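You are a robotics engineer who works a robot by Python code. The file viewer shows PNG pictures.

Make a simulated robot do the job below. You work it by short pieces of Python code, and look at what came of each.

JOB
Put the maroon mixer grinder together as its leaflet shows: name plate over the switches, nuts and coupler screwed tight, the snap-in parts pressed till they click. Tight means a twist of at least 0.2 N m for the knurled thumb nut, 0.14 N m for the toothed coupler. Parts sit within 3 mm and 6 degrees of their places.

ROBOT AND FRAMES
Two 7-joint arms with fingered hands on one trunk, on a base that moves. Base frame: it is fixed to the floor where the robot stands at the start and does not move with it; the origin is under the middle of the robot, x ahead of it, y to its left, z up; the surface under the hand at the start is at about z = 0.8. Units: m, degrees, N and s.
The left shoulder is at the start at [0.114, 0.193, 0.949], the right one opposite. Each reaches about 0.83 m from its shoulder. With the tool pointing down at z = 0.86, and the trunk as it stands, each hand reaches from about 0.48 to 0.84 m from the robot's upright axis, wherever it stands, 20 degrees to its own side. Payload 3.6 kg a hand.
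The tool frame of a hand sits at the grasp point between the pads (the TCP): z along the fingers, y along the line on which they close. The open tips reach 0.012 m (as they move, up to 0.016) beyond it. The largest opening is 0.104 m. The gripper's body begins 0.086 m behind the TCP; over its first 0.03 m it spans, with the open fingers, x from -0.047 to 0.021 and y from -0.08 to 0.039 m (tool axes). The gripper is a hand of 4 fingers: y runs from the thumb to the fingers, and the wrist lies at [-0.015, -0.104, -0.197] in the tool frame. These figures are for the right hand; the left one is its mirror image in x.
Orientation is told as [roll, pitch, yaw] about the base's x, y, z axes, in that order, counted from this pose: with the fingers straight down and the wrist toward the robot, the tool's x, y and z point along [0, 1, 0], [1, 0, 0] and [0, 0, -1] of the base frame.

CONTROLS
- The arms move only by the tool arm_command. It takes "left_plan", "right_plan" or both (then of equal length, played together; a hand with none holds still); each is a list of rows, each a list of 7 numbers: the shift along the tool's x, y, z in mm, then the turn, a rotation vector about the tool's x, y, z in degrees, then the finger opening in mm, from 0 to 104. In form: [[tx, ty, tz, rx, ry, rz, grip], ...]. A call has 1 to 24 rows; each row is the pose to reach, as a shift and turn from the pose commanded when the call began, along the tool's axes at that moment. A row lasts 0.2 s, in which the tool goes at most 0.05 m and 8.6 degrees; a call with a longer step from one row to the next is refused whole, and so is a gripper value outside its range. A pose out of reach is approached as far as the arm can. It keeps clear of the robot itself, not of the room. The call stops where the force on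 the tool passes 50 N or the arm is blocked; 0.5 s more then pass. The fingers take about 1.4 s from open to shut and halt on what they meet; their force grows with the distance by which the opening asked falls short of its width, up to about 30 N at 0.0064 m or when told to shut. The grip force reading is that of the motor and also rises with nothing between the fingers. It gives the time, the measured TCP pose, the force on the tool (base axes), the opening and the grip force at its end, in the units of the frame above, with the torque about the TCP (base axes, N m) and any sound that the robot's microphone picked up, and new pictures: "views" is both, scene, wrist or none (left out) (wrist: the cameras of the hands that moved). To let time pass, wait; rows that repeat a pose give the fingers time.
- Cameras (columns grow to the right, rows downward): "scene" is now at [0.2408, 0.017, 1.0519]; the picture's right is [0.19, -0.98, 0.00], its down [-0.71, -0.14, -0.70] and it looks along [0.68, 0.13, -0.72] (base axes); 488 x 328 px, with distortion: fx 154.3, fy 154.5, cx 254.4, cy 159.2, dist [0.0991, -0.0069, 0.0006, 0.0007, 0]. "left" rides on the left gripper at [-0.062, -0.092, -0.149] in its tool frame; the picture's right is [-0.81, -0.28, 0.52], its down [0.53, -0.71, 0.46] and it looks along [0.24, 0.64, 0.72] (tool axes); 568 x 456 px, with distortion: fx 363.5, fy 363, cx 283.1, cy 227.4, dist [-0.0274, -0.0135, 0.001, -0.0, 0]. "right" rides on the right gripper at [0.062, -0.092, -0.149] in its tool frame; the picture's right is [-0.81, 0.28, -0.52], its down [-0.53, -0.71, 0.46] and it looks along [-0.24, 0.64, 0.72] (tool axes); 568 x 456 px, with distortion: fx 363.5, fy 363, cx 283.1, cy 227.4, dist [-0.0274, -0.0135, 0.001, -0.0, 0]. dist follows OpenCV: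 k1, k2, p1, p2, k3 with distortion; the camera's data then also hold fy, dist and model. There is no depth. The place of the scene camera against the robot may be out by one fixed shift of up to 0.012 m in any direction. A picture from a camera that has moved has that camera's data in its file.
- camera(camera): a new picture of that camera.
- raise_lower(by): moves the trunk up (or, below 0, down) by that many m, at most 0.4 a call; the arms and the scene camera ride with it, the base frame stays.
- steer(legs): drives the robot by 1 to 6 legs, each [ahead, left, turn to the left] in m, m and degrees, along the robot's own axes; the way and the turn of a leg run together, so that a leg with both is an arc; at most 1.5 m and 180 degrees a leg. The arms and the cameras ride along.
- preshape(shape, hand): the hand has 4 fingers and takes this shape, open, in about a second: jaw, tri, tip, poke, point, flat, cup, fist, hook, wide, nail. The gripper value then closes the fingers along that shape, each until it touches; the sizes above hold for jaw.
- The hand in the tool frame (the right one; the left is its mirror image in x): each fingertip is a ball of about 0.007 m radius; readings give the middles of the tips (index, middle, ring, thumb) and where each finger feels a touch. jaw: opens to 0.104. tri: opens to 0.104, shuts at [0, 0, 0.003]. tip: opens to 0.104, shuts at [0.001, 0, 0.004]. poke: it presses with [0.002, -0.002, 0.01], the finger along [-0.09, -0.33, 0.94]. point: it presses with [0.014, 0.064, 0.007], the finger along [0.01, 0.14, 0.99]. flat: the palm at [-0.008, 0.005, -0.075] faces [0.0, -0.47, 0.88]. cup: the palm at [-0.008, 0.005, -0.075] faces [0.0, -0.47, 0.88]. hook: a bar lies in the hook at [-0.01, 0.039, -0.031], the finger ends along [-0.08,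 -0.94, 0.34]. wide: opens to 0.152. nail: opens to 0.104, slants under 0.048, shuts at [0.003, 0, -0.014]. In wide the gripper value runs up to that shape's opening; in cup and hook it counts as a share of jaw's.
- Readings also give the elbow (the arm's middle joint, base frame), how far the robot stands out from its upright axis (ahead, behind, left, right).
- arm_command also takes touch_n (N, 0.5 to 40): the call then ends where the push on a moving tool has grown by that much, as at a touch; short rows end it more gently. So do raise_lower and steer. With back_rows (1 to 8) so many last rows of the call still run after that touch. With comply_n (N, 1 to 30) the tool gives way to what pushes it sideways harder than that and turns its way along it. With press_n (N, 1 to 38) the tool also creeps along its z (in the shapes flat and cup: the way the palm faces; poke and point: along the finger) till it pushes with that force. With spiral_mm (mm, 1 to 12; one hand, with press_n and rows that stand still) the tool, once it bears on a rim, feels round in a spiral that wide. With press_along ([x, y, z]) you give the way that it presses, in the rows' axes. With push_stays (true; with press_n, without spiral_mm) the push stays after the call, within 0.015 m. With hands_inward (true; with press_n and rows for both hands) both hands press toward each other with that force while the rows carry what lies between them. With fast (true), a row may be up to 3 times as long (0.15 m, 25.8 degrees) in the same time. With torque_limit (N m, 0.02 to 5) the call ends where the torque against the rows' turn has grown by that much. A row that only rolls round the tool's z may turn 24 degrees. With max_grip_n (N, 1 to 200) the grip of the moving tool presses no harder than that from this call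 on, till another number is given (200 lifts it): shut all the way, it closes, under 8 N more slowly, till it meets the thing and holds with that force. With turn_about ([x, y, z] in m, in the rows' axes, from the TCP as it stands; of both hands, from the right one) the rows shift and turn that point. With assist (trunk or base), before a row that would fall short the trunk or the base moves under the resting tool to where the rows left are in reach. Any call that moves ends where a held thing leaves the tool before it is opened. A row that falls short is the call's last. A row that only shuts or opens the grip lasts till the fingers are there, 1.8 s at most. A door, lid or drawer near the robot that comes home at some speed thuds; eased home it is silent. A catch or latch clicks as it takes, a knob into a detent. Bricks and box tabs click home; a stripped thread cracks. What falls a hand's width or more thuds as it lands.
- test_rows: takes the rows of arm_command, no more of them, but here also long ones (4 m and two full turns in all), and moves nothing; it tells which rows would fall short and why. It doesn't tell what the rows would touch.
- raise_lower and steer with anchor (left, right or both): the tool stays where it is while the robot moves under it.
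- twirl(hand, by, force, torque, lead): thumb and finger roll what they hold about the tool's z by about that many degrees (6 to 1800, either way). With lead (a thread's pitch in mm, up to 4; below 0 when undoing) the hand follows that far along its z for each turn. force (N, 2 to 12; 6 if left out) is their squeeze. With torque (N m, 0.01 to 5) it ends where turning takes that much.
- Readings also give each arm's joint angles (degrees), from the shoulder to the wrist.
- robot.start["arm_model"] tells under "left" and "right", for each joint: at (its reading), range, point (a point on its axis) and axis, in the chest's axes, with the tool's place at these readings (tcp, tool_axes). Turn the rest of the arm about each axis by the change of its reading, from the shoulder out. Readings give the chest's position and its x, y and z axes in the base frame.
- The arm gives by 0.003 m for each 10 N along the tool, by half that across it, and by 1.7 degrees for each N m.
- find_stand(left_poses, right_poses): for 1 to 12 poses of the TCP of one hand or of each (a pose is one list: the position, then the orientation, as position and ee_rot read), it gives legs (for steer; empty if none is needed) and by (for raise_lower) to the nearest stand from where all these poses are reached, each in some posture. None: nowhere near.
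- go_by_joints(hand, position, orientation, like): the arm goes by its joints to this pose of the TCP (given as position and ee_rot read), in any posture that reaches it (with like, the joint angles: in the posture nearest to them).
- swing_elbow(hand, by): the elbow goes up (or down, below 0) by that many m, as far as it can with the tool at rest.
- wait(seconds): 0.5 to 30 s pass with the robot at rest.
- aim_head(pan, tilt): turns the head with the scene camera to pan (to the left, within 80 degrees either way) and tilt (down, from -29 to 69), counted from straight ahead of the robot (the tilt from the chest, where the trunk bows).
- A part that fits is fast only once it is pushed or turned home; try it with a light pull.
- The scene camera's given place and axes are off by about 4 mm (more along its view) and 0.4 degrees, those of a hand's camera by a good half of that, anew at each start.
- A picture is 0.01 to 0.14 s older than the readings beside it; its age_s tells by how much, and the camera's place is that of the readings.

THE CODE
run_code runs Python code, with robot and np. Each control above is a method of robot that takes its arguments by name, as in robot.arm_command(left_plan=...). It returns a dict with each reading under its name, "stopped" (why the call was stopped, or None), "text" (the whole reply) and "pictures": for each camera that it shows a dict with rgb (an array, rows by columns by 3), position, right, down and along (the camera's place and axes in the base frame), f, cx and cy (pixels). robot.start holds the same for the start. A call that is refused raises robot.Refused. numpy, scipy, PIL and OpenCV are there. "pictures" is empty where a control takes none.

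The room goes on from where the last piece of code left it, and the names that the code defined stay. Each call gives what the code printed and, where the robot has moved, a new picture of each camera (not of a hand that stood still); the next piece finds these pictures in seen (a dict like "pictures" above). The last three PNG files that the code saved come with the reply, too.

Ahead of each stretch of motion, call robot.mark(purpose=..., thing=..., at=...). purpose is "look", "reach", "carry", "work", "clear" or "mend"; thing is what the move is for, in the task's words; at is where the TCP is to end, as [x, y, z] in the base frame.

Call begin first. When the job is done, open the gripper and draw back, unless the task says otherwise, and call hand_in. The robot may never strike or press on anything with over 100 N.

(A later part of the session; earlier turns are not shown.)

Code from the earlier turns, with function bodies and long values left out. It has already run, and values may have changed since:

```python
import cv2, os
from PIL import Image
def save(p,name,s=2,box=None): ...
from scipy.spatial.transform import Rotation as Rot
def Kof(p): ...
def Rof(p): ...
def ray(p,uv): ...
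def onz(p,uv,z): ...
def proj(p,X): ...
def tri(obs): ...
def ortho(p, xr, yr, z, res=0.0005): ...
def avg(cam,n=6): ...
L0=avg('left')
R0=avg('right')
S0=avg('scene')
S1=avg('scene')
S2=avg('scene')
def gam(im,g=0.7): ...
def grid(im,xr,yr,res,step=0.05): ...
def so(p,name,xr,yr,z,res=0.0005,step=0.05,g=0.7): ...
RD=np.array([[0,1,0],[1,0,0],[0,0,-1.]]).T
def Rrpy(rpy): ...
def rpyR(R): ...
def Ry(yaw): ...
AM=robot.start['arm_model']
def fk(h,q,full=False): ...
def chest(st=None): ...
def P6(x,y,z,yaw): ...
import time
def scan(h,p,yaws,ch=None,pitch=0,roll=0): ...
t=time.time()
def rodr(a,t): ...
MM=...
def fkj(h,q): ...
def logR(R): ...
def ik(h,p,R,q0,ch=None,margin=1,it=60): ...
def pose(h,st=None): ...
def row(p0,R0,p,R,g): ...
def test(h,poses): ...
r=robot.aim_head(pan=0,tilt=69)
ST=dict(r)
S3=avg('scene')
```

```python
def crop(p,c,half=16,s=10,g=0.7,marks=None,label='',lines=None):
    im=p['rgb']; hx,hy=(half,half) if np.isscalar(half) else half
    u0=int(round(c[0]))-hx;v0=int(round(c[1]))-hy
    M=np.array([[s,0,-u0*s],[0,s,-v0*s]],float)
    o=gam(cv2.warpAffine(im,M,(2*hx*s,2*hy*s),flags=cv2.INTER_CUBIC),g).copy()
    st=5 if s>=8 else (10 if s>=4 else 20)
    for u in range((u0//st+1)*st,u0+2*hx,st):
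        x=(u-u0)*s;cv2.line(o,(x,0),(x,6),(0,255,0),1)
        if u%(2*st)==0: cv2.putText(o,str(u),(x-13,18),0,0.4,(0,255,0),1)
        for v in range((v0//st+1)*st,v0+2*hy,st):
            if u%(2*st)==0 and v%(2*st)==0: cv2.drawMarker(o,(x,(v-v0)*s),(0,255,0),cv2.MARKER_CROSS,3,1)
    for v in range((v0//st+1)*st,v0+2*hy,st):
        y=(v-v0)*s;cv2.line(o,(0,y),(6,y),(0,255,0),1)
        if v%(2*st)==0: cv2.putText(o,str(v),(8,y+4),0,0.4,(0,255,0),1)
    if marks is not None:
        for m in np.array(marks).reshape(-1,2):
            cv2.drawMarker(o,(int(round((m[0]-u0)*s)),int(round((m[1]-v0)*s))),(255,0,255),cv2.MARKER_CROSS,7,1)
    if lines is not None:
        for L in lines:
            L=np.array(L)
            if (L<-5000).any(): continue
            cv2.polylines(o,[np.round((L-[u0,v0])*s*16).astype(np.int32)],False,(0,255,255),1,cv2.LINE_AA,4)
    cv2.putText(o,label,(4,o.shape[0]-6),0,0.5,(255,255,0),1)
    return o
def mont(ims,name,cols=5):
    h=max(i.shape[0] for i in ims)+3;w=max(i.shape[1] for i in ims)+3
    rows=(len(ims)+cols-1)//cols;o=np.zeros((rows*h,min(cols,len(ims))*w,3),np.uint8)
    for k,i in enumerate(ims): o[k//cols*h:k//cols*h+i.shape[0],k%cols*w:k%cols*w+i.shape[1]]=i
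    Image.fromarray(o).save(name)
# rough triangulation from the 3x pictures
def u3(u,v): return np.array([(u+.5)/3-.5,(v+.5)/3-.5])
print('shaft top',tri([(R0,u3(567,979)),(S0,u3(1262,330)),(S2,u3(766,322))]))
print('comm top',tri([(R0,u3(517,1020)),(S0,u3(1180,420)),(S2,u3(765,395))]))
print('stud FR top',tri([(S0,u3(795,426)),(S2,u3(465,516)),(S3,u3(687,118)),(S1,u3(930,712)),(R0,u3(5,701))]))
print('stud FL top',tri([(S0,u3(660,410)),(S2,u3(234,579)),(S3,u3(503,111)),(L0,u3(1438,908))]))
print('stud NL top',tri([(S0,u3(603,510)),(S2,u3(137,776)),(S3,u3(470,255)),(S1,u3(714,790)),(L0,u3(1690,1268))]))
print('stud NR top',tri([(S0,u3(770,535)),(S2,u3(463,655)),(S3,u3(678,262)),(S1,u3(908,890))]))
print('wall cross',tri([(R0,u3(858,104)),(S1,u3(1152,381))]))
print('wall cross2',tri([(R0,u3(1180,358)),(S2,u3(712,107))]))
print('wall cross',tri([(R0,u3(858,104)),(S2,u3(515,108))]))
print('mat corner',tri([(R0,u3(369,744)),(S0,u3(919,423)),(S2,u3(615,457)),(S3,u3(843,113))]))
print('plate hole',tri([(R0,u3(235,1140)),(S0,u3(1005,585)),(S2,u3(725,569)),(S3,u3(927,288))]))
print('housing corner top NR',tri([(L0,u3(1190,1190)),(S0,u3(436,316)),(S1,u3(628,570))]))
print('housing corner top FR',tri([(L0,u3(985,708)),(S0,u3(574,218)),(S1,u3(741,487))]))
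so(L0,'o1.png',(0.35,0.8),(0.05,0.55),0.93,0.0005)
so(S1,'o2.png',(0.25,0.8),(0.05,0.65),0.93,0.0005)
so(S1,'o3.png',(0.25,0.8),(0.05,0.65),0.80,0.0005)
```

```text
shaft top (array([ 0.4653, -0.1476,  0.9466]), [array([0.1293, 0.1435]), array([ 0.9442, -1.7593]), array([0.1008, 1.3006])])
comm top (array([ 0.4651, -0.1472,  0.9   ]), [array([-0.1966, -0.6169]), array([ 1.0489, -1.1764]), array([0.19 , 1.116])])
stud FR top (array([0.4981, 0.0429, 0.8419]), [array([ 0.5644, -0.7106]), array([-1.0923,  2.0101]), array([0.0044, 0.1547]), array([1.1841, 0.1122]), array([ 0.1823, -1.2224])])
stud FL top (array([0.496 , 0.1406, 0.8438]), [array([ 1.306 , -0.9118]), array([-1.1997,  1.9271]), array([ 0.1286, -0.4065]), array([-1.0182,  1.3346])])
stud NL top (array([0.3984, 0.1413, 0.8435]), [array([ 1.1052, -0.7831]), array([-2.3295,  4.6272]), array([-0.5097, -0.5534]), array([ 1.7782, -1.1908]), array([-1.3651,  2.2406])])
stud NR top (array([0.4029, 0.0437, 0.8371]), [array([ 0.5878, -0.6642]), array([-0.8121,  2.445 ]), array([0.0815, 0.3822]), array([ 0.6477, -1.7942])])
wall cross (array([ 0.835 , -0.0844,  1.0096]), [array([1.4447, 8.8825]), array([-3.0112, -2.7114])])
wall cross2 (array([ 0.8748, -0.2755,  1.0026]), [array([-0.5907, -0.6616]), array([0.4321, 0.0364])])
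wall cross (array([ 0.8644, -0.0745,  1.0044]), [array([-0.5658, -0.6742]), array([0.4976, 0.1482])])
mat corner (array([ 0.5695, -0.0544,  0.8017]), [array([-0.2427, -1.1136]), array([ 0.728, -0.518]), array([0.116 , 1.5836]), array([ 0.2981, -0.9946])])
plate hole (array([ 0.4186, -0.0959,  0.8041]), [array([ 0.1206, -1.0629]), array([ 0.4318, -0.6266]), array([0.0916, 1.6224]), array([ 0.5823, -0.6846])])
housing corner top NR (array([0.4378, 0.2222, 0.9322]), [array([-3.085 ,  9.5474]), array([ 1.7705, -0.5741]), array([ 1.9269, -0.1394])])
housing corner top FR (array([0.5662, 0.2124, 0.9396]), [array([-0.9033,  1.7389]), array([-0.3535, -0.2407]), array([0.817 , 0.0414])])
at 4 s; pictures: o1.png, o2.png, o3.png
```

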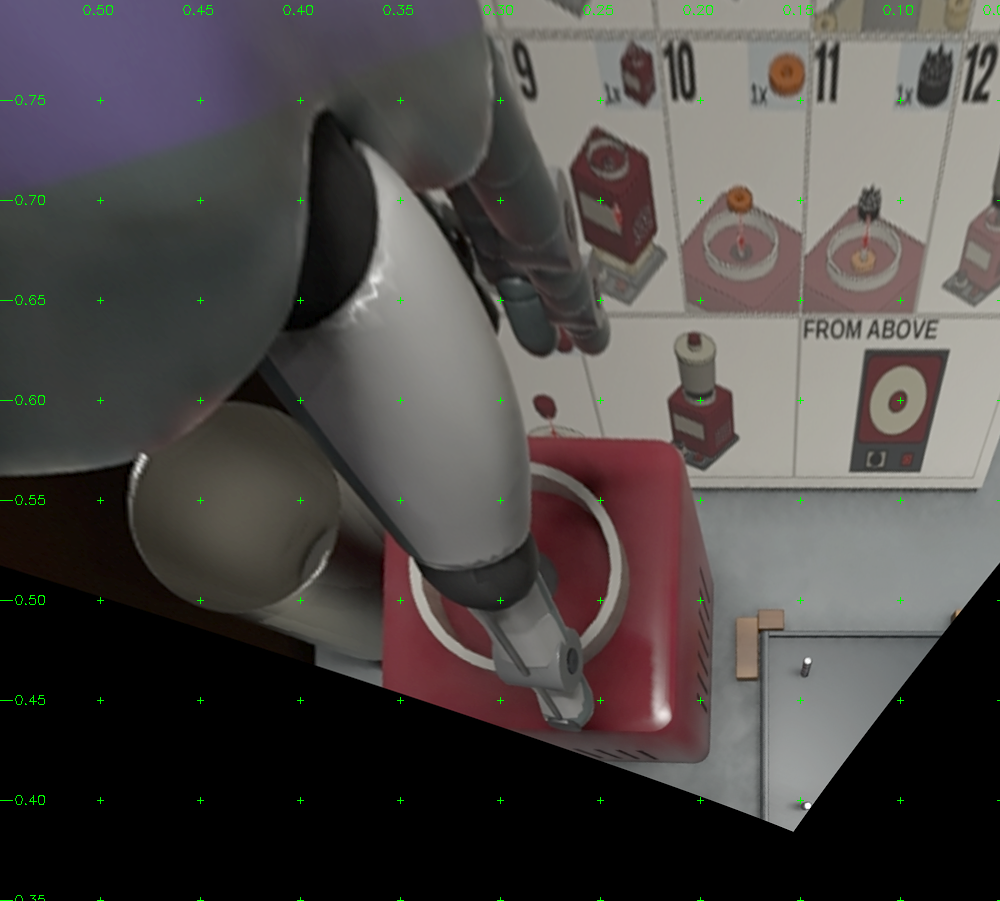

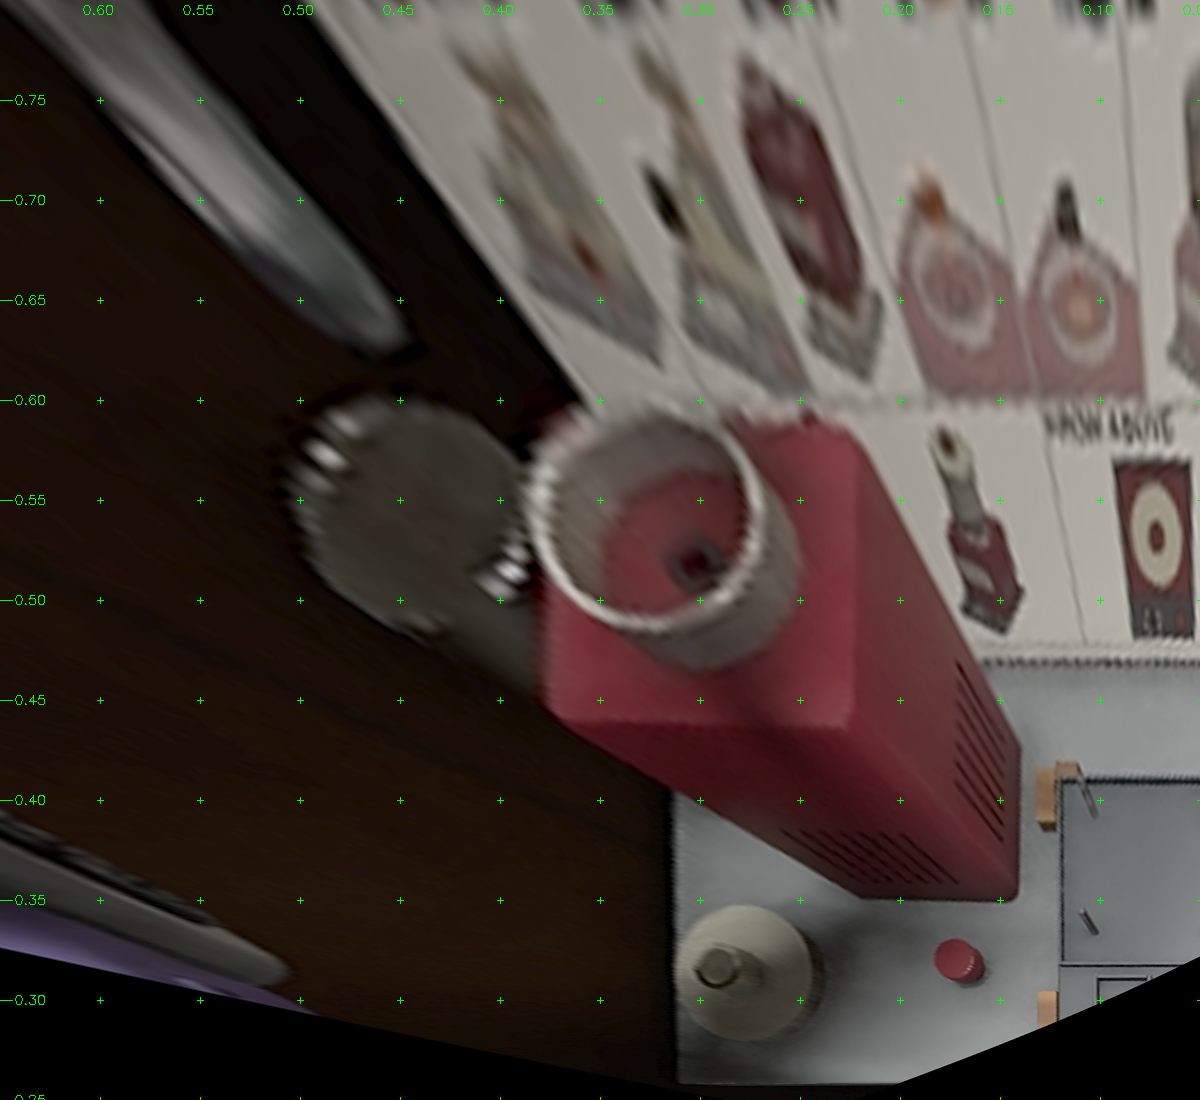

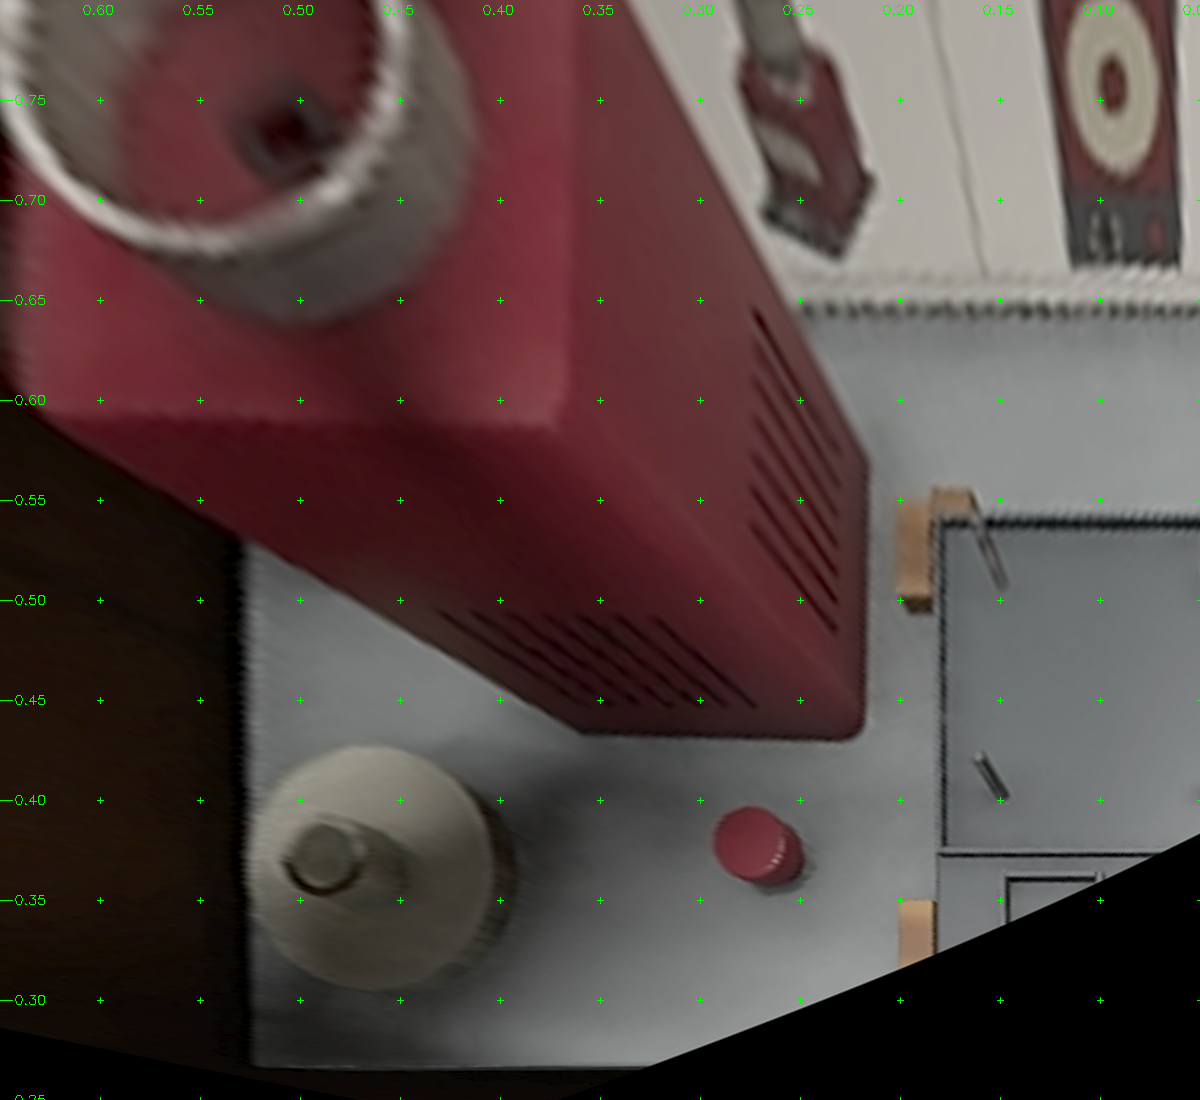

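```python
robot.mark(purpose='reach',thing='blue spacer',at=ST['right_position'])
r=robot.preshape(shape='tip',hand='right'); ST=dict(r)
print(r['right_fingertips'],r['right_width'])
robot.mark(purpose='look',thing='right hand outline',at=ST['right_position'])
r=robot.aim_head(pan=-45,tilt=5); ST=dict(r)
S4=avg('scene');R1=avg('right')
def armpts(h,st=None,q=None,ch=None):
    st=st or ST
    c,C=ch or chest(st); P,Rt,pts,axs=fkj(h,st[h+'_joint angles'] if q is None else q)
    return c+pts@C.T,c+C@P,C@Rt
def circ(c,r,n=(0,0,1),k=60):
    n=np.array(n,float);n/=np.linalg.norm(n);a=np.cross(n,[1,0,0] if abs(n[0])<0.9 else [0,1,0]);a/=np.linalg.norm(a);b=np.cross(n,a)
    t=np.linspace(0,2*np.pi,k)[:,None];return np.array(c)+r*(np.cos(t)*a+np.sin(t)*b)
for h,S,nm in (('right',S4,'a1.png'),('left',S1,'a2.png')):
    pts,P,Rt=armpts(h);print(h,pts)
    L=[proj(S,circ(pts[4]+(pts[5]-pts[4])*t,rr,(pts[4]+(pts[5]-pts[4])*t)-S['position'])) for t,rr in ((0,0.05),(0.5,0.05),(1,0.04))]
    L.append(proj(S,circ(pts[6],0.04,pts[6]-S['position'])))
    tips=P+np.array(ST[h+'_fingertips'])@Rt.T
    Image.fromarray(crop(S,(244,164),(244,164),3,0.55,marks=proj(S,np.r_[pts,tips]),lines=L)).save(nm)
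save(gam(R1['rgb']),'r1.png',2)
```

```text
[[0.0, 0.0583, 0.0036], [-0.0079, -0.0027, -0.046], [-0.0248, -0.0068, -0.0487], [0.0007, -0.0594, 0.0024]] 0.0991
right [[ 0.1154 -0.1245  0.949 ]
 [ 0.1154 -0.1925  0.949 ]
 [ 0.1694 -0.2578  0.9889]
 [ 0.3022 -0.3913  1.1031]
 [ 0.3264 -0.331   1.1747]
 [ 0.3396 -0.1725  1.2889]
 [ 0.3727 -0.1724  1.245 ]]
left [[0.1154 0.1247 0.949 ]
 [0.1154 0.1927 0.949 ]
 [0.1692 0.2682 0.9623]
 [0.3074 0.4311 1.0161]
 [0.3449 0.3822 1.0905]
 [0.3817 0.2421 1.2224]
 [0.4147 0.2421 1.1784]]
at 7 s; pictures: scene, right, a1.png, a2.png, r1.png
```

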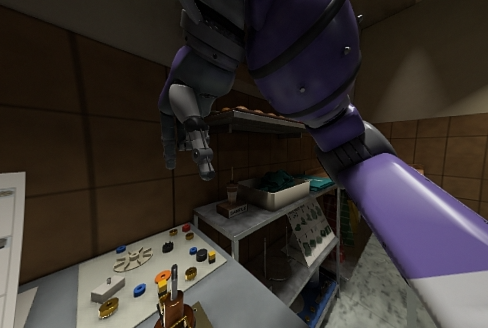

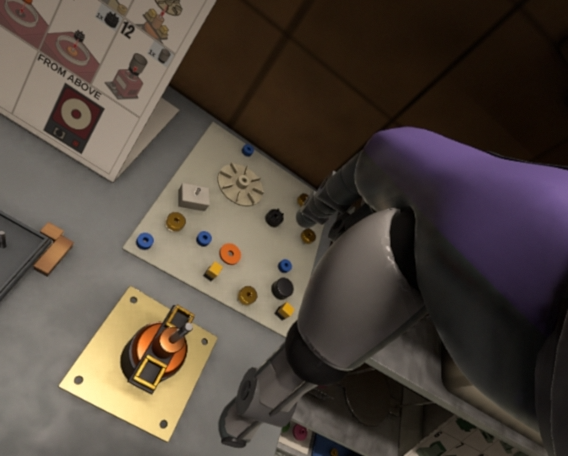

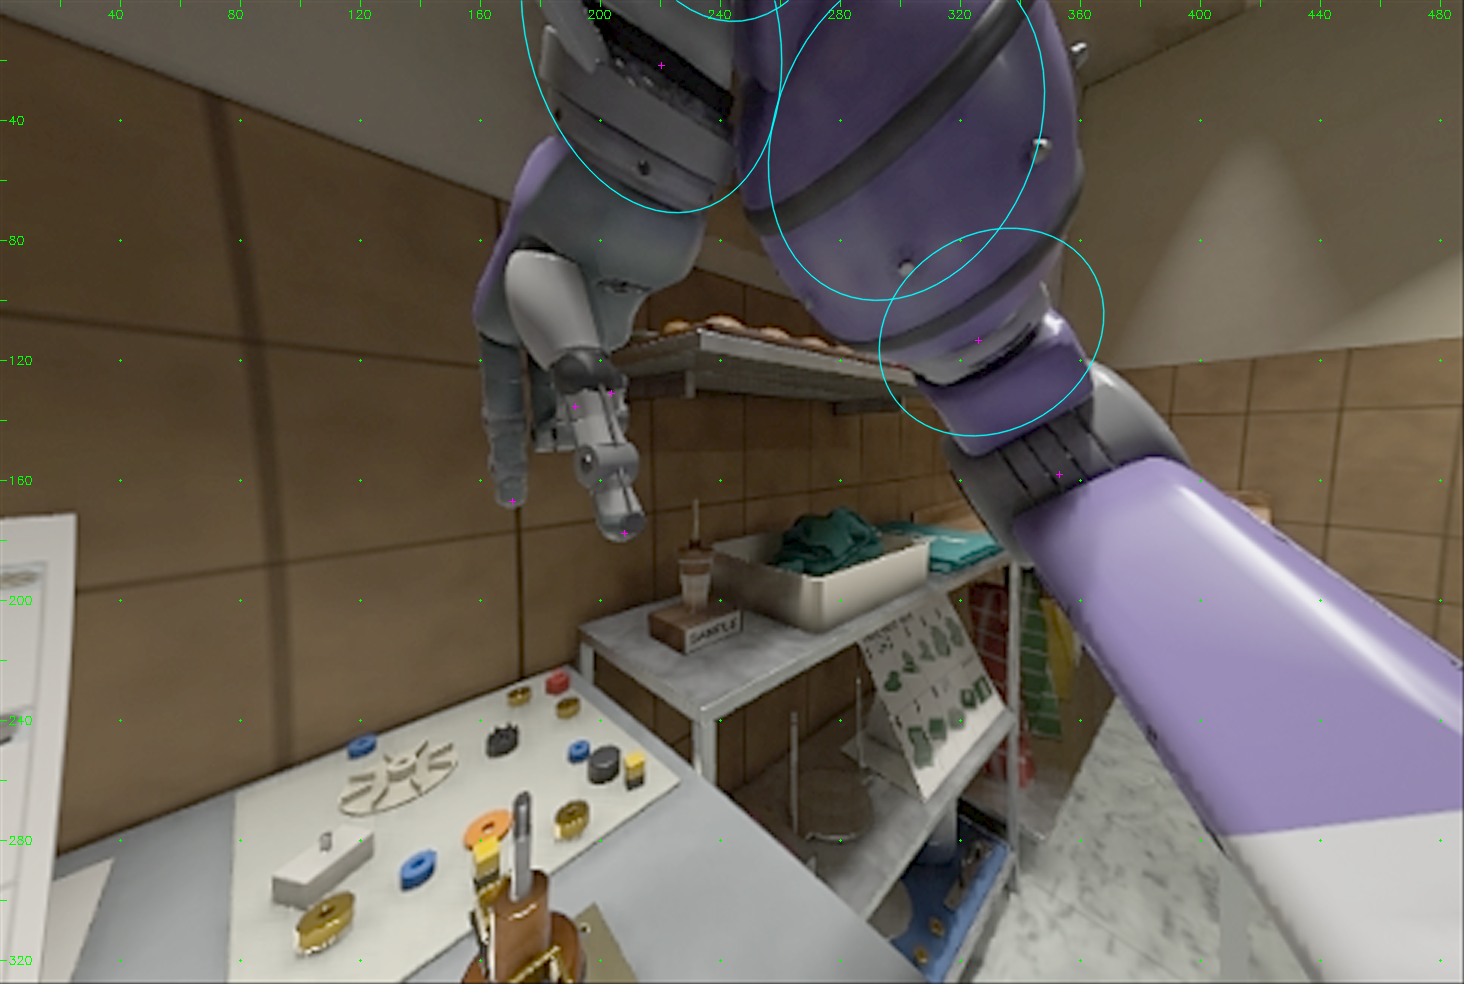

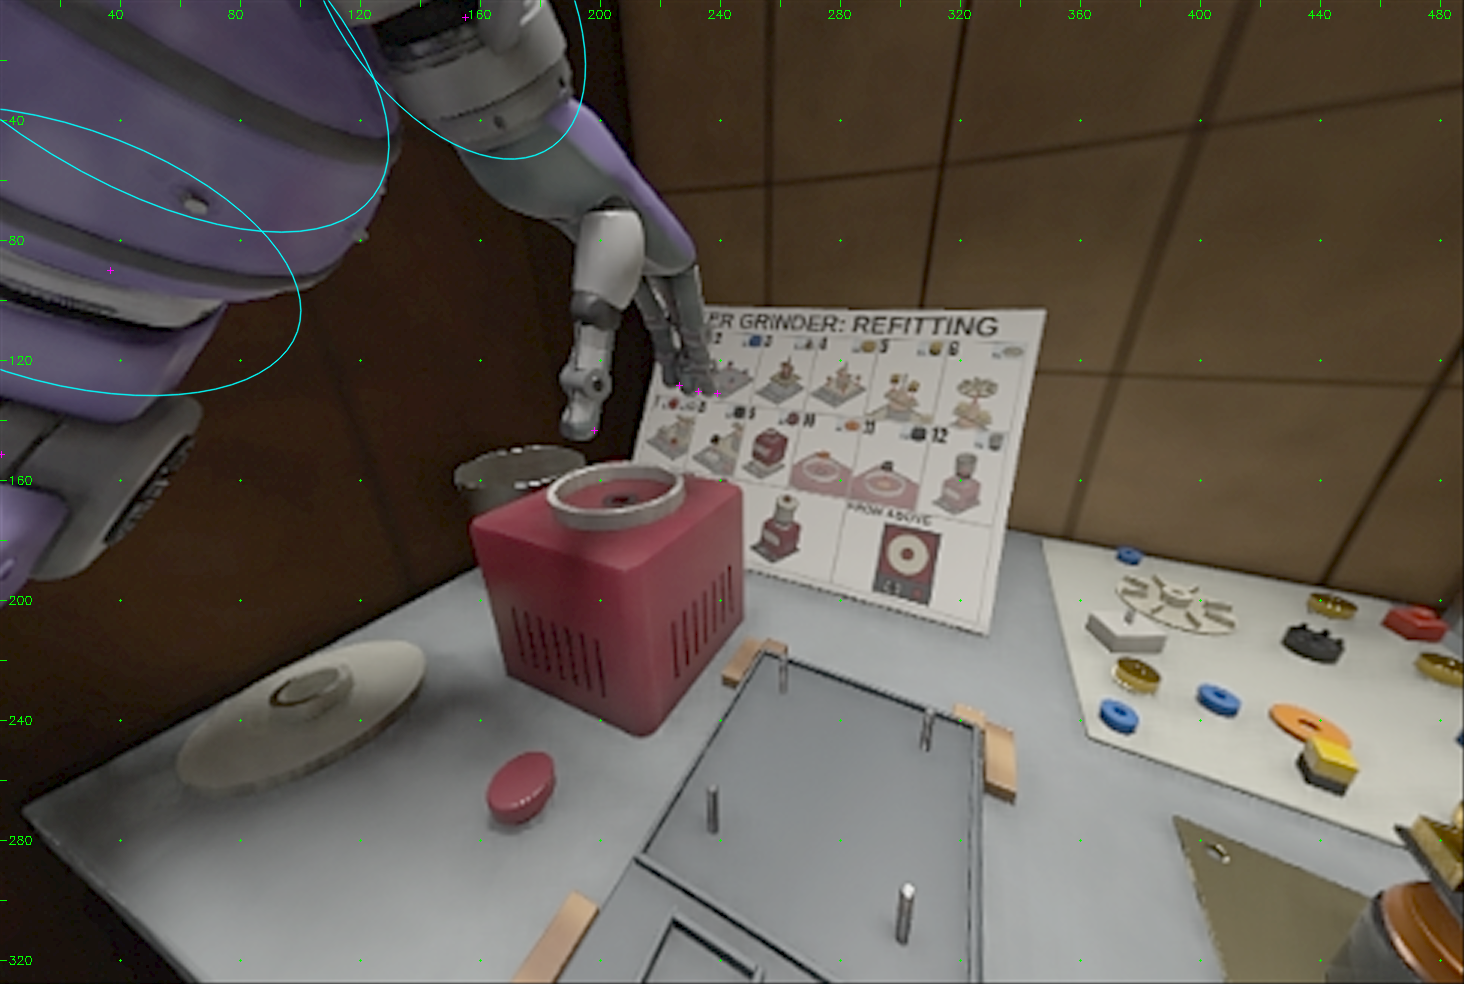

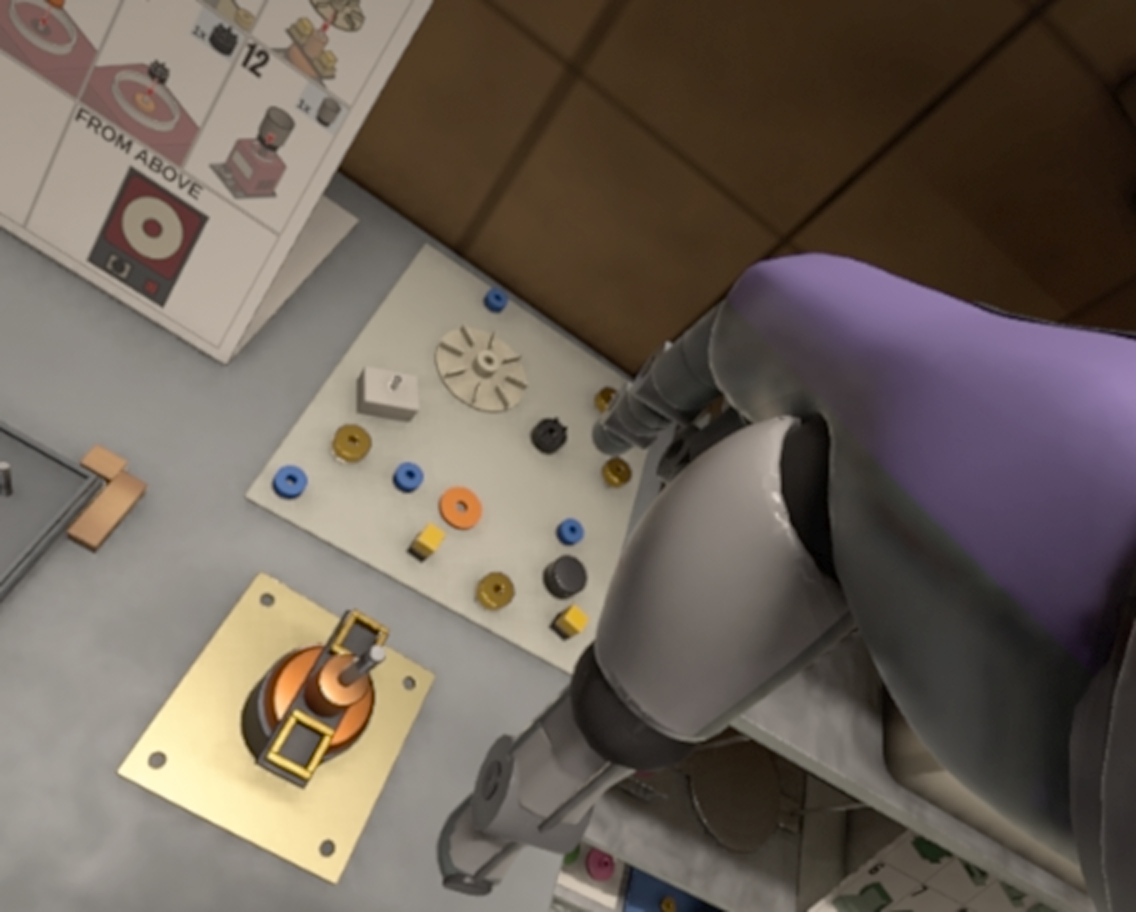

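```python
print('side FL',tri([(S2,u3(893,338)),(S4,u3(706,708)),(S0,u3(1432,400))]))
print('side RL',tri([(S2,u3(773,250)),(S4,u3(581,626)),(S0,u3(1224,236))]))
def onx(p,uv,x):
    d=ray(p,uv);o=p['position'];return o+d*(x-o[0])/d[0]
def ony(p,uv,y):
    d=ray(p,uv);o=p['position'];return o+d*(y-o[1])/d[1]
print('RL on wall',onx(S2,u3(773,250),0.87),onx(S4,u3(581,626),0.87),onx(S0,u3(1224,236),0.87))
print('straw',tri([(S2,u3(933,60)),(S4,u3(696,503))]))
print('shelf',[ony(S4,u3(700,335),y) for y in (-0.35,-0.4,-0.5,-0.6)],onx(S4,u3(615,360),0.87),onx(S4,u3(700,380),0.87))
print('leaflet BR',onz(R0,u3(338,545),0.8),onz(L0,u3(1547,432),0.8))
print('leaflet TR',ony(S1,u3(1046,312),0.007),ony(S4,u3(76,514),0.007))
print('leaflet TL',onx(L0,u3(148,425),0.735))
print('table leg',onz(S3,u3(915,605),0.0),onz(S3,u3(915,605),0.15),onz(S3,u3(505,612),0.0),onz(S3,u3(505,612),0.15))
print('toe',onz(S3,u3(815,732),0.03),'knee',onz(S3,u3(850,672),0.4))
so(R1,'o1.png',(0.55,0.9),(-0.35,0.0),0.812,0.0003)
```

```text
side FL (array([ 0.6203, -0.379 ,  0.8278]), [array([ 0.8949, -0.49  ]), array([0.383 , 1.1572]), array([-2.1238, -1.4771])])
side RL (array([ 0.9127, -0.3706,  0.8388]), [array([0.0895, 0.3272]), array([0.5042, 0.6101]), array([-0.0022, -1.5657])])
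RL on wall [ 0.87   -0.3493  0.8539] [ 0.87   -0.3501  0.8599] [ 0.87   -0.3488  0.848 ]
straw (array([ 0.7338, -0.4502,  1.0376]), [array([-0.1213, -0.0878]), array([0.097 , 0.0504])])
shelf [array([ 0.5888, -0.35  ,  1.2216]), array([ 0.6544, -0.4   ,  1.2391]), array([ 0.7856, -0.5   ,  1.2743]), array([ 0.9167, -0.6   ,  1.3094])] [ 0.87   -0.4109  1.2373] [ 0.87   -0.5627  1.2233]
leaflet BR [0.6451 0.0067 0.8   ] [0.6412 0.0052 0.8   ]
leaflet TR [0.8028 0.007  1.067 ] [0.8286 0.007  1.0685]
leaflet TL [0.735  0.3871 1.0794]
table leg [ 0.3263 -0.3177  0.    ] [ 0.3097 -0.2711  0.15  ] [0.3169 0.5353 0.    ] [0.3017 0.4567 0.15  ]
toe [ 0.0975 -0.0938  0.03  ] knee [ 0.2033 -0.1045  0.4   ]
at 7 s; pictures: o1.png
```

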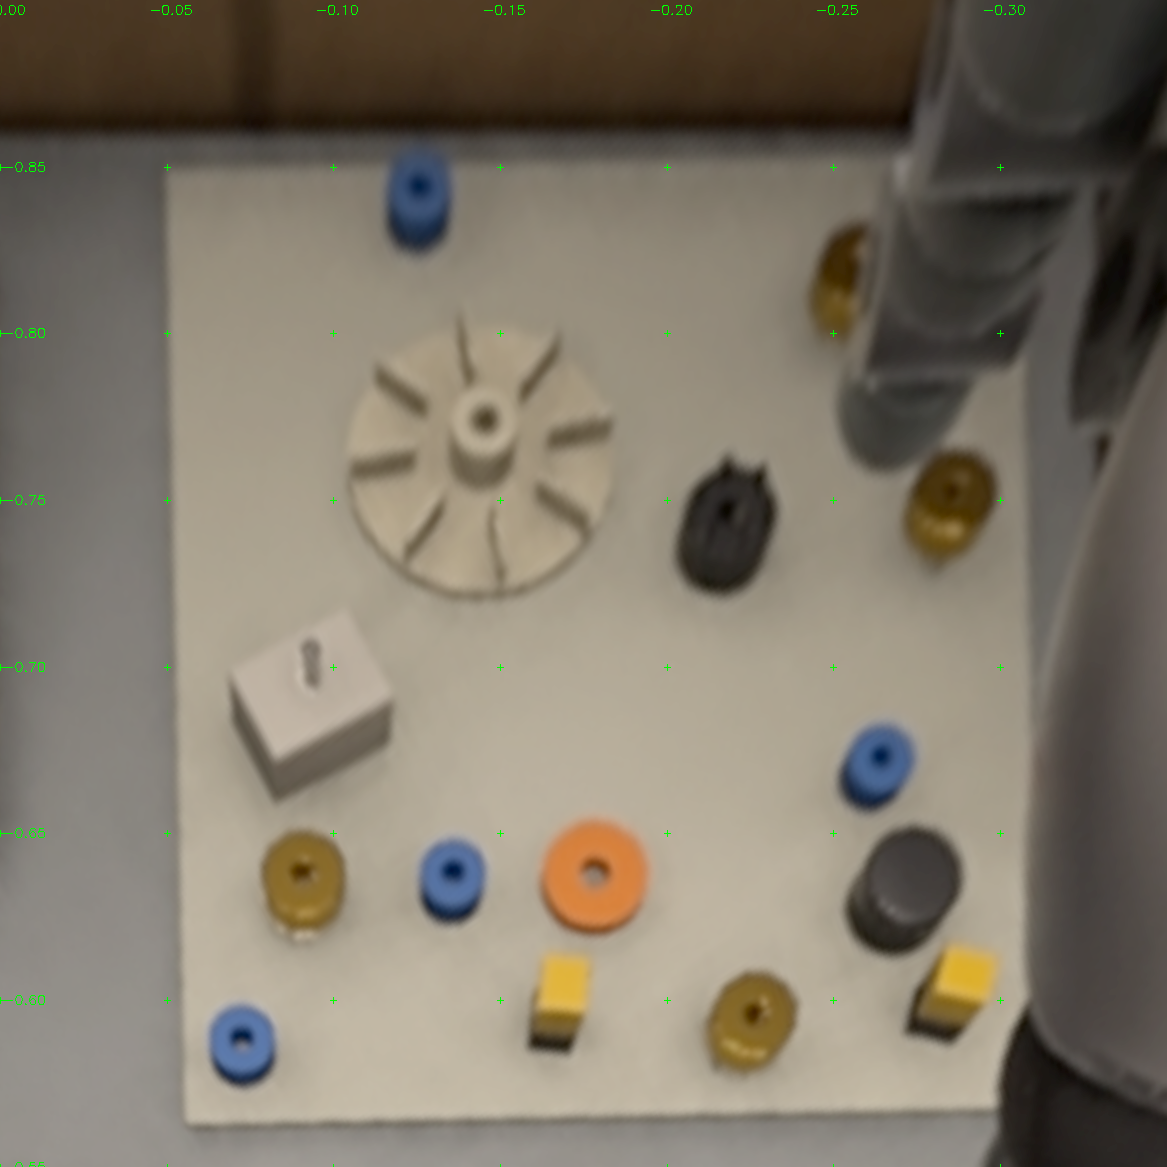

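```python
def Rz(a): return Rot.from_euler('z',a,degrees=True).as_matrix()
def standch(bx,by,hd,h):
    th=40.6*(1-h/0.357); cx=0.1002-0.5*h
    return np.array([bx,by,0])+Rz(hd)@np.array([cx,0,0.962+h]),Rz(hd)@Rot.from_euler('y',th,degrees=True).as_matrix()
def handsph(h,w=0.03,shape='tip'):
    S=[(0,w/2+.007,.004,.007),(.004,max(.034,w/2+.014),-.03,.009),(.011,.028,-.075,.012),
       (-.036,.026,-.085,.012),(0,-w/2-.007,.003,.008),(0,-w/2-.018,-.025,.011),(.003,-.042,-.07,.018),
       (-.012,-.01,-.105,.034),(-.012,-.05,-.135,.035),(-.015,-.071,-.153,.04),(-.015,-.104,-.197,.045),(.062,-.092,-.149,.02)]
    if shape in('tip','nail','poke'): S+=[(-.012,.028,-.04,.011),(-.034,.028,-.045,.011),(-.008,-.003,-.046,.008),(-.025,-.007,-.049,.008)]
    else: S+=[(-.011,w/2+.007,.004,.007),(-.028,w/2+.008,0,.007),(-.032,max(.034,w/2+.014),-.035,.009)]
    S=np.array(S)
    if h=='left': S[:,0]*=-1
    return S
def sdbox(P,c,hs,R=None):
    d=P-np.array(c)
    if R is not None: d=d@R
    q=np.abs(d)-np.array(hs);return np.linalg.norm(np.maximum(q,0),axis=-1)+np.minimum(q.max(-1),0)
def sdcyl(P,c,r,z0,z1):
    q=np.stack([np.linalg.norm(P[...,:2]-np.array(c[:2]),axis=-1)-r,np.abs(P[...,2]-(z0+z1)/2)-(z1-z0)/2],-1)
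    return np.linalg.norm(np.maximum(q,0),axis=-1)+np.minimum(q.max(-1),0)
def motor_obs(c,z0,yaw):
    return lambda P:np.minimum.reduce([sdcyl(P,c,.03,z0,z0+.062),sdcyl(P,c,.013,z0,z0+.1),sdcyl(P,c,.004,z0,z0+.147),sdbox(P,(c[0],c[1],z0+.075),(.045,.013,.01),Rz(yaw))])
OBS=dict(wall=lambda P:0.875-P[...,0],lwall=lambda P:0.53-P[...,1],
 leaflet=lambda P:sdbox(P,(0.70,0.2,0.94),(0.005,0.195,0.15),Rot.from_euler('y',21,degrees=True).as_matrix()),
 housing=lambda P:np.minimum(sdbox(P,(0.503,0.288,0.868),(.074,.074,.068)),sdcyl(P,(0.503,0.288),.052,.8,.952)),
 jar=lambda P:sdcyl(P,(0.545,0.43),.054,.8,.935),
 motor=motor_obs((0.466,-0.148),0.8,0),
 side=lambda P:sdbox(P,(0.76,-0.9,0.43),(0.16,0.54,0.43)),
 cup=lambda P:sdcyl(P,(0.734,-0.45),.04,.8,1.04),
 shelf=lambda P:sdbox(P,(0.76,-0.9,1.25),(0.14,0.52,0.04)))
def spheres(h,q,ch,w=0.03,shape='tip'):
    c,C=ch;P,Rt,pts,axs=fkj(h,q);P=c+C@P;Rt=C@Rt;pts=c+pts@C.T
    S=handsph(h,w,shape);A=[P+S[:,:3]@Rt.T];rr=[S[:,3]]
    t=np.array([0,.2,.4,.55,.7,.85])[:,None];A.append(pts[3]+(pts[5]-pts[3])*t);rr.append([.05,.046,.058,.06,.056,.048])
    t=np.array([.4,.6,.8])[:,None];A.append(pts[1]+(pts[3]-pts[1])*t);rr.append([.05,.05,.05])
    return np.concatenate(A),np.concatenate(rr)
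def clear(h,q,ch,w=0.03,shape='tip',skip=()):
    A,rr=spheres(h,q,ch,w,shape);o=[]
    for k,f in OBS.items():
        if k in skip: continue
        d=f(A)-rr;o.append((round(float(d.min()),3),k,int(d.argmin())))
    return sorted(o)
def Rl(yaw,lean=0,pitch=0):
    # yaw about vertical, then lean about tool y, pitch about tool x
    return Ry(yaw)@Rot.from_euler('YX',[lean,pitch],degrees=True).as_matrix()
QR=np.array([140,40,-70,110,-90,90,-110.])
def ev(ch,h,p,R,q0=QR,**kw):
    q,ep,er=ik(h,p,R,q0,ch)
    if ep>0.5 or er>0.5: return 'x(%.0f,%.0f)'%(ep,er)
    mg=np.minimum(q-MM[h]['rg'][:,0],MM[h]['rg'][:,1]-q); cl=clear(h,q,ch,**kw)[0]
    return 'ok[m%d:%d %s %.0f]'%(mg.argmin()+1,mg.min(),cl[1],cl[0]*1000)
T=dict(sp1=((0.588,-0.072,0.805),[(0,0),(30,0),(50,0)]),sp2=((0.639,-0.135,0.805),[(0,0),(30,0)]),sp3=((0.673,-0.264,0.805),[(-20,0),(0,0),(20,0)]),
 sp4=((0.844,-0.126,0.805),[(-70,20),(-60,25),(-45,30),(60,-40),(75,-35),(90,-35)]),nutfar=((0.82,-0.256,0.805),[(-70,0),(-50,0),(-30,0),(0,0)]),
 motor=((0.466,-0.148,0.88),[(-60,0),(-45,0),(-20,0),(0,0),(30,0)]),sNR=((0.40,0.045,0.82),[(-45,0),(0,0),(30,0),(60,0),(90,0)]),sFL=((0.5,0.145,0.82),[(-45,0),(0,0),(30,0),(60,0),(90,0)]),pk=((0.342,0.05,0.82),[(0,0),(45,0),(90,0)]))
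for stand in [(0,0,0,0),(0.08,0,0,0.08),(0.07,-0.10,20,0.08),(0.1,-0.06,15,0.1),(0.04,-0.1,25,0.04)]:
    ch=standch(*stand);print(stand)
    for k,(p,os_) in T.items():
        print('  ',k,' '.join('%s:%s'%(o,ev(ch,'right',p,Rl(*o),skip=('motor',) if k=='motor' else ())) for o in os_))
```

```text
(0, 0, 0, 0)
   sp1 (0, 0):ok[m6:28 motor -7] (30, 0):ok[m7:29 motor 6] (50, 0):ok[m7:1 motor 24]
   sp2 (0, 0):ok[m6:35 motor 24] (30, 0):ok[m7:13 motor 42]
   sp3 (-20, 0):ok[m6:33 side 43] (0, 0):ok[m7:30 side 51] (20, 0):ok[m7:2 side 61]
   sp4 (-70, 20):x(25,2) (-60, 25):ok[m4:10 motor -18] (-45, 30):ok[m5:33 wall 6] (60, -40):x(13,8) (75, -35):x(6,9) (90, -35):x(17,7)
   nutfar (-70, 0):x(39,4) (-50, 0):x(21,2) (-30, 0):x(6,0) (0, 0):x(5,2)
   motor (-60, 0):ok[m6:1 side 213] (-45, 0):ok[m6:1 side 215] (-20, 0):ok[m6:6 side 207] (0, 0):ok[m4:7 side 206] (30, 0):ok[m4:11 leaflet 212]
   sNR (-45, 0):ok[m6:1 housing 65] (0, 0):ok[m6:10 motor 63] (30, 0):ok[m4:6 motor 55] (60, 0):ok[m4:10 motor 41] (90, 0):x(8,7)
   sFL (-45, 0):ok[m6:1 housing -3] (0, 0):ok[m6:19 housing 20] (30, 0):ok[m2:31 motor 16] (60, 0):ok[m7:22 motor -10] (90, 0):x(27,17)
   pk (0, 0):ok[m4:5 motor 67] (45, 0):x(4,1) (90, 0):ok[m7:6 motor 38]
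(0.08, 0, 0, 0.08)
   sp1 (0, 0):ok[m4:22 motor 8] (30, 0):ok[m4:24 motor 16] (50, 0):ok[m7:9 motor 24]
   sp2 (0, 0):ok[m4:31 motor 33] (30, 0):ok[m7:22 motor 42]
   sp3 (-20, 0):ok[m5:35 side 43] (0, 0):ok[m7:40 side 51] (20, 0):ok[m7:10 side 61]
   sp4 (-70, 20):ok[m2:25 motor 15] (-60, 25):ok[m5:26 wall 12] (-45, 30):ok[m5:25 wall 6] (60, -40):x(1,1) (75, -35):x(3,4) (90, -35):x(1,2)
   nutfar (-70, 0):x(10,1) (-50, 0):ok[m4:37 wall 17] (-30, 0):ok[m5:39 wall 13] (0, 0):ok[m7:15 wall 12]
   motor (-60, 0):ok[m6:1 shelf 177] (-45, 0):ok[m6:1 shelf 192] (-20, 0):x(12,4) (0, 0):x(16,5) (30, 0):x(7,2)
   sNR (-45, 0):ok[m6:1 housing 65] (0, 0):ok[m4:4 motor 67] (30, 0):x(6,2) (60, 0):ok[m4:1 motor 37] (90, 0):ok[m7:1 motor 18]
   sFL (-45, 0):ok[m6:3 housing -3] (0, 0):ok[m2:19 housing 20] (30, 0):ok[m4:30 housing 33] (60, 0):ok[m4:32 motor 11] (90, 0):x(36,10)
   pk (0, 0):x(2,1) (45, 0):x(23,7) (90, 0):x(2,1)
(0.07, -0.1, 20, 0.08)
   sp1 (0, 0):ok[m4:17 motor 13] (30, 0):ok[m4:16 motor 21] (50, 0):ok[m4:20 motor 24]
   sp2 (0, 0):ok[m4:22 motor 40] (30, 0):ok[m4:24 motor 42]
   sp3 (-20, 0):ok[m4:26 side 43] (0, 0):ok[m4:26 side 51] (20, 0):ok[m4:30 side 61]
   sp4 (-70, 20):ok[m6:25 wall 15] (-60, 25):ok[m5:26 wall 12] (-45, 30):ok[m5:22 wall 6] (60, -40):ok[m7:1 wall 9] (75, -35):x(6,4) (90, -35):x(6,6)
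   nutfar (-70, 0):ok[m6:19 wall 8] (-50, 0):ok[m6:27 wall 17] (-30, 0):ok[m5:36 wall 13] (0, 0):ok[m7:37 wall 12]
   motor (-60, 0):ok[m6:2 shelf 104] (-45, 0):ok[m4:1 shelf 106] (-20, 0):x(18,6) (0, 0):x(28,9) (30, 0):x(27,9)
   sNR (-45, 0):ok[m6:1 housing 65] (0, 0):ok[m6:4 motor 64] (30, 0):ok[m4:3 motor 35] (60, 0):ok[m4:2 motor 17] (90, 0):ok[m4:9 motor 6]
   sFL (-45, 0):ok[m6:1 housing -3] (0, 0):ok[m6:16 housing 20] (30, 0):ok[m6:31 housing 33] (60, 0):ok[m4:34 motor 20] (90, 0):ok[m7:1 housing 26]
   pk (0, 0):ok[m6:3 motor 75] (45, 0):x(8,2) (90, 0):ok[m4:1 motor 10]
(0.1, -0.06, 15, 0.1)
   sp1 (0, 0):ok[m4:14 motor 15] (30, 0):ok[m4:14 motor 21] (50, 0):ok[m4:18 motor 24]
   sp2 (0, 0):ok[m4:19 motor 40] (30, 0):ok[m4:22 motor 42]
   sp3 (-20, 0):ok[m4:25 side 43] (0, 0):ok[m4:26 side 51] (20, 0):ok[m7:27 side 61]
   sp4 (-70, 20):ok[m6:26 wall 15] (-60, 25):ok[m5:24 wall 12] (-45, 30):ok[m5:21 wall 6] (60, -40):ok[m7:1 wall 8] (75, -35):x(4,3) (90, -35):x(4,4)
   nutfar (-70, 0):ok[m6:21 wall 8] (-50, 0):ok[m6:30 wall 17] (-30, 0):ok[m5:35 wall 13] (0, 0):ok[m7:36 wall 12]
   motor (-60, 0):ok[m4:1 shelf 98] (-45, 0):x(11,4) (-20, 0):x(29,9) (0, 0):x(38,12) (30, 0):x(34,11)
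   sNR (-45, 0):ok[m6:2 housing 65] (0, 0):ok[m6:5 motor 72] (30, 0):x(6,2) (60, 0):x(8,2) (90, 0):ok[m4:4 motor 11]
   sFL (-45, 0):ok[m6:1 housing -3] (0, 0):ok[m6:16 housing 20] (30, 0):ok[m4:28 housing 33] (60, 0):ok[m4:28 housing 27] (90, 0):ok[m7:1 housing 26]
   pk (0, 0):ok[m6:3 motor 91] (45, 0):x(20,6) (90, 0):x(10,3)
(0.04, -0.1, 25, 0.04)
   sp1 (0, 0):ok[m4:15 motor 4] (30, 0):ok[m4:15 motor 19] (50, 0):ok[m4:19 motor 24]
   sp2 (0, 0):ok[m4:20 motor 38] (30, 0):ok[m4:23 motor 42]
   sp3 (-20, 0):ok[m4:26 side 43] (0, 0):ok[m4:26 side 51] (20, 0):ok[m7:24 side 61]
   sp4 (-70, 20):ok[m6:21 wall 15] (-60, 25):ok[m5:27 wall 12] (-45, 30):ok[m5:25 wall 6] (60, -40):ok[m7:1 wall 8] (75, -35):x(10,8) (90, -35):x(15,11)
   nutfar (-70, 0):ok[m6:16 wall 8] (-50, 0):ok[m6:23 wall 17] (-30, 0):ok[m6:34 wall 13] (0, 0):ok[m7:31 wall 12]
   motor (-60, 0):ok[m6:1 shelf 126] (-45, 0):x(1,0) (-20, 0):x(18,6) (0, 0):x(26,8) (30, 0):x(23,7)
   sNR (-45, 0):ok[m6:1 housing 65] (0, 0):ok[m6:1 motor 41] (30, 0):x(3,1) (60, 0):x(4,1) (90, 0):ok[m4:6 motor -3]
   sFL (-45, 0):ok[m6:1 housing -3] (0, 0):ok[m6:11 housing 20] (30, 0):ok[m6:27 motor 29] (60, 0):ok[m4:30 motor 6] (90, 0):ok[m7:1 housing 26]
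   pk (0, 0):ok[m6:1 motor 56] (45, 0):x(16,5) (90, 0):x(6,2)
at 7 s; pictures: none, as the robot has not moved
```

```python
def show(r,h=None):
    global ST
    ST=dict(r)
    print('t',r['time_s'],'stopped:',r['stopped'])
    for hh in ([h] if h else ['left','right']):
        print(hh,r[hh+'_position'],r[hh+'_ee_rot'],'F',r[hh+'_wrist_force'],'T',r[hh+'_ft_torque'],'w',r[hh+'_width'],'gf',r[hh+'_grip_force'],'q',r[hh+'_joint angles'],'el',r[hh+'_elbow'])
    known=('time_s','left_','right_','trunk travel','robot x','stands out','chest ','head pan')
    for l in r['text'].split('\n'):
        if not l.startswith(known) or 'touch' in l: print('  >>',l)
robot.mark(purpose='reach',thing='blue spacer',at=[0.443,-0.158,1.19])
r=robot.raise_lower(by=0.1); show(r)
print(r['chest position'],r['chest axes'],r['stands out'],r['robot x, y, heading'],r['head pan, tilt'])
r=robot.aim_head(pan=5,tilt=50); show(r,'right')
S5=avg('scene');R2=avg('right');L1=avg('left')
print(S5['position'],S5['along'])
```

```text
t 8.6 stopped: None
left [0.4846, 0.2273, 1.123] [-0.1, 0.0, 0.0] F [-0.8, 0.2, -1.1] T [0.02, 0.01, 0.02] w 0.1037 gf 0.0 q [135.9, 50.9, -47.2, 108.2, 80.2, -115.2, 49.0] el [0.2968, 0.4194, 1.1085]
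right [0.4442, -0.1574, 1.1898] [0.1, -0.3, 0.2] F [-0.2, -0.2, -1.0] T [0.01, 0.02, 0.01] w 0.0985 gf 0.1 q [158.0, 42.7, -62.0, 103.4, -87.3, 115.0, -119.5] el [0.289, -0.3845, 1.1968]
[0.0756, 0.0007, 1.0631] [[0.8164, 0.0, -0.5775], [0.0, 1.0, 0.0], [0.5775, 0.0, 0.8164]] [0.561, 0.287, 0.5, 0.461] [0.0024, -0.0046, 0.1] [-45.0, 4.9]
t 10.2 stopped: None
right [0.443, -0.1572, 1.1926] [0.1, -0.3, 0.2] F [-0.1, 1.1, 0.5] T [0.01, 0.02, -0.02] w 0.0985 gf 0.0 q [158.1, 42.6, -62.0, 103.2, -87.3, 115.1, -119.6] el [0.2903, -0.3852, 1.1944]
[0.2078 0.0076 1.1515] [ 0.6406  0.0569 -0.7657]
at 10 s; pictures: scene, right, left
```

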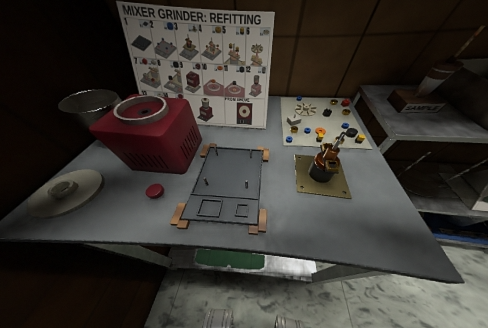

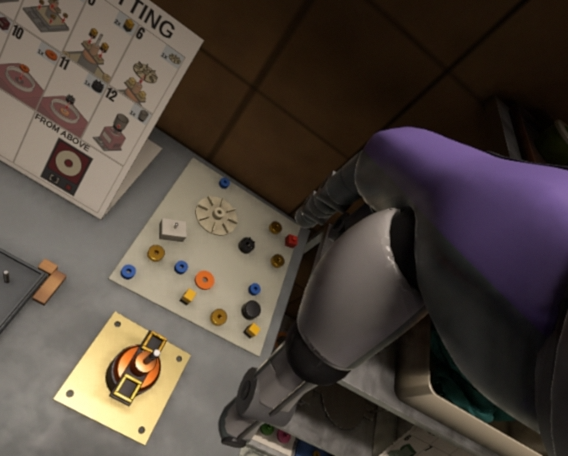

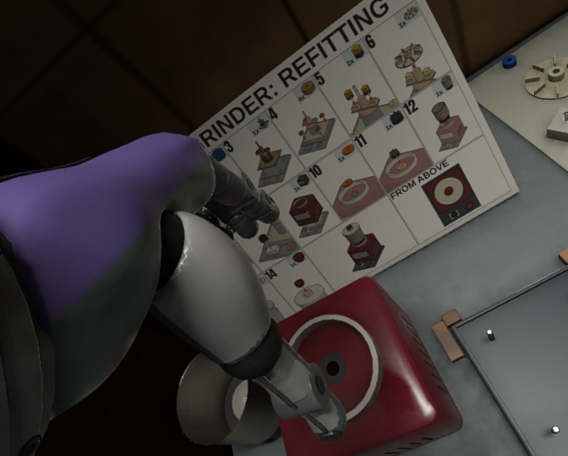

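```python
def standch(bx,by,hd,h):
    th=40.6-53*h; cx=0.1002-0.245*h
    return np.array([bx,by,0])+Rz(hd)@np.array([cx,0,0.962+h]),Rz(hd)@Rot.from_euler('y',th,degrees=True).as_matrix()
print('TR',tri([(R2,(203,39)),(S5,(275,12.5)),(S1,u3(1046,312))]))
def leaf(p,res=0.00025,tilt=20.):
    o=np.array([0.644,0.007,0.8]);up=np.array([np.sin(np.radians(tilt)),0,np.cos(np.radians(tilt))]);lf=np.array([0,1.,0])
    a=np.arange(0.34,-0.01,-res);b=np.arange(0.42,-0.01,-res)
    X=o+a[:,None,None]*up+b[None,:,None]*lf
    u=proj(p,X).astype(np.float32);return gam(cv2.remap(p['rgb'],u[...,0],u[...,1],cv2.INTER_CUBIC),0.75)
Image.fromarray(leaf(L1)).save('a1.png');Image.fromarray(leaf(S5)).save('a2.png')
```

```text
TR (array([0.7947, 0.0061, 1.066 ]), [array([-0.1273, -0.0566]), array([-0.4319, -0.8616]), array([0.4946, 0.5389])])
at 10 s; pictures: a1.png, a2.png
```

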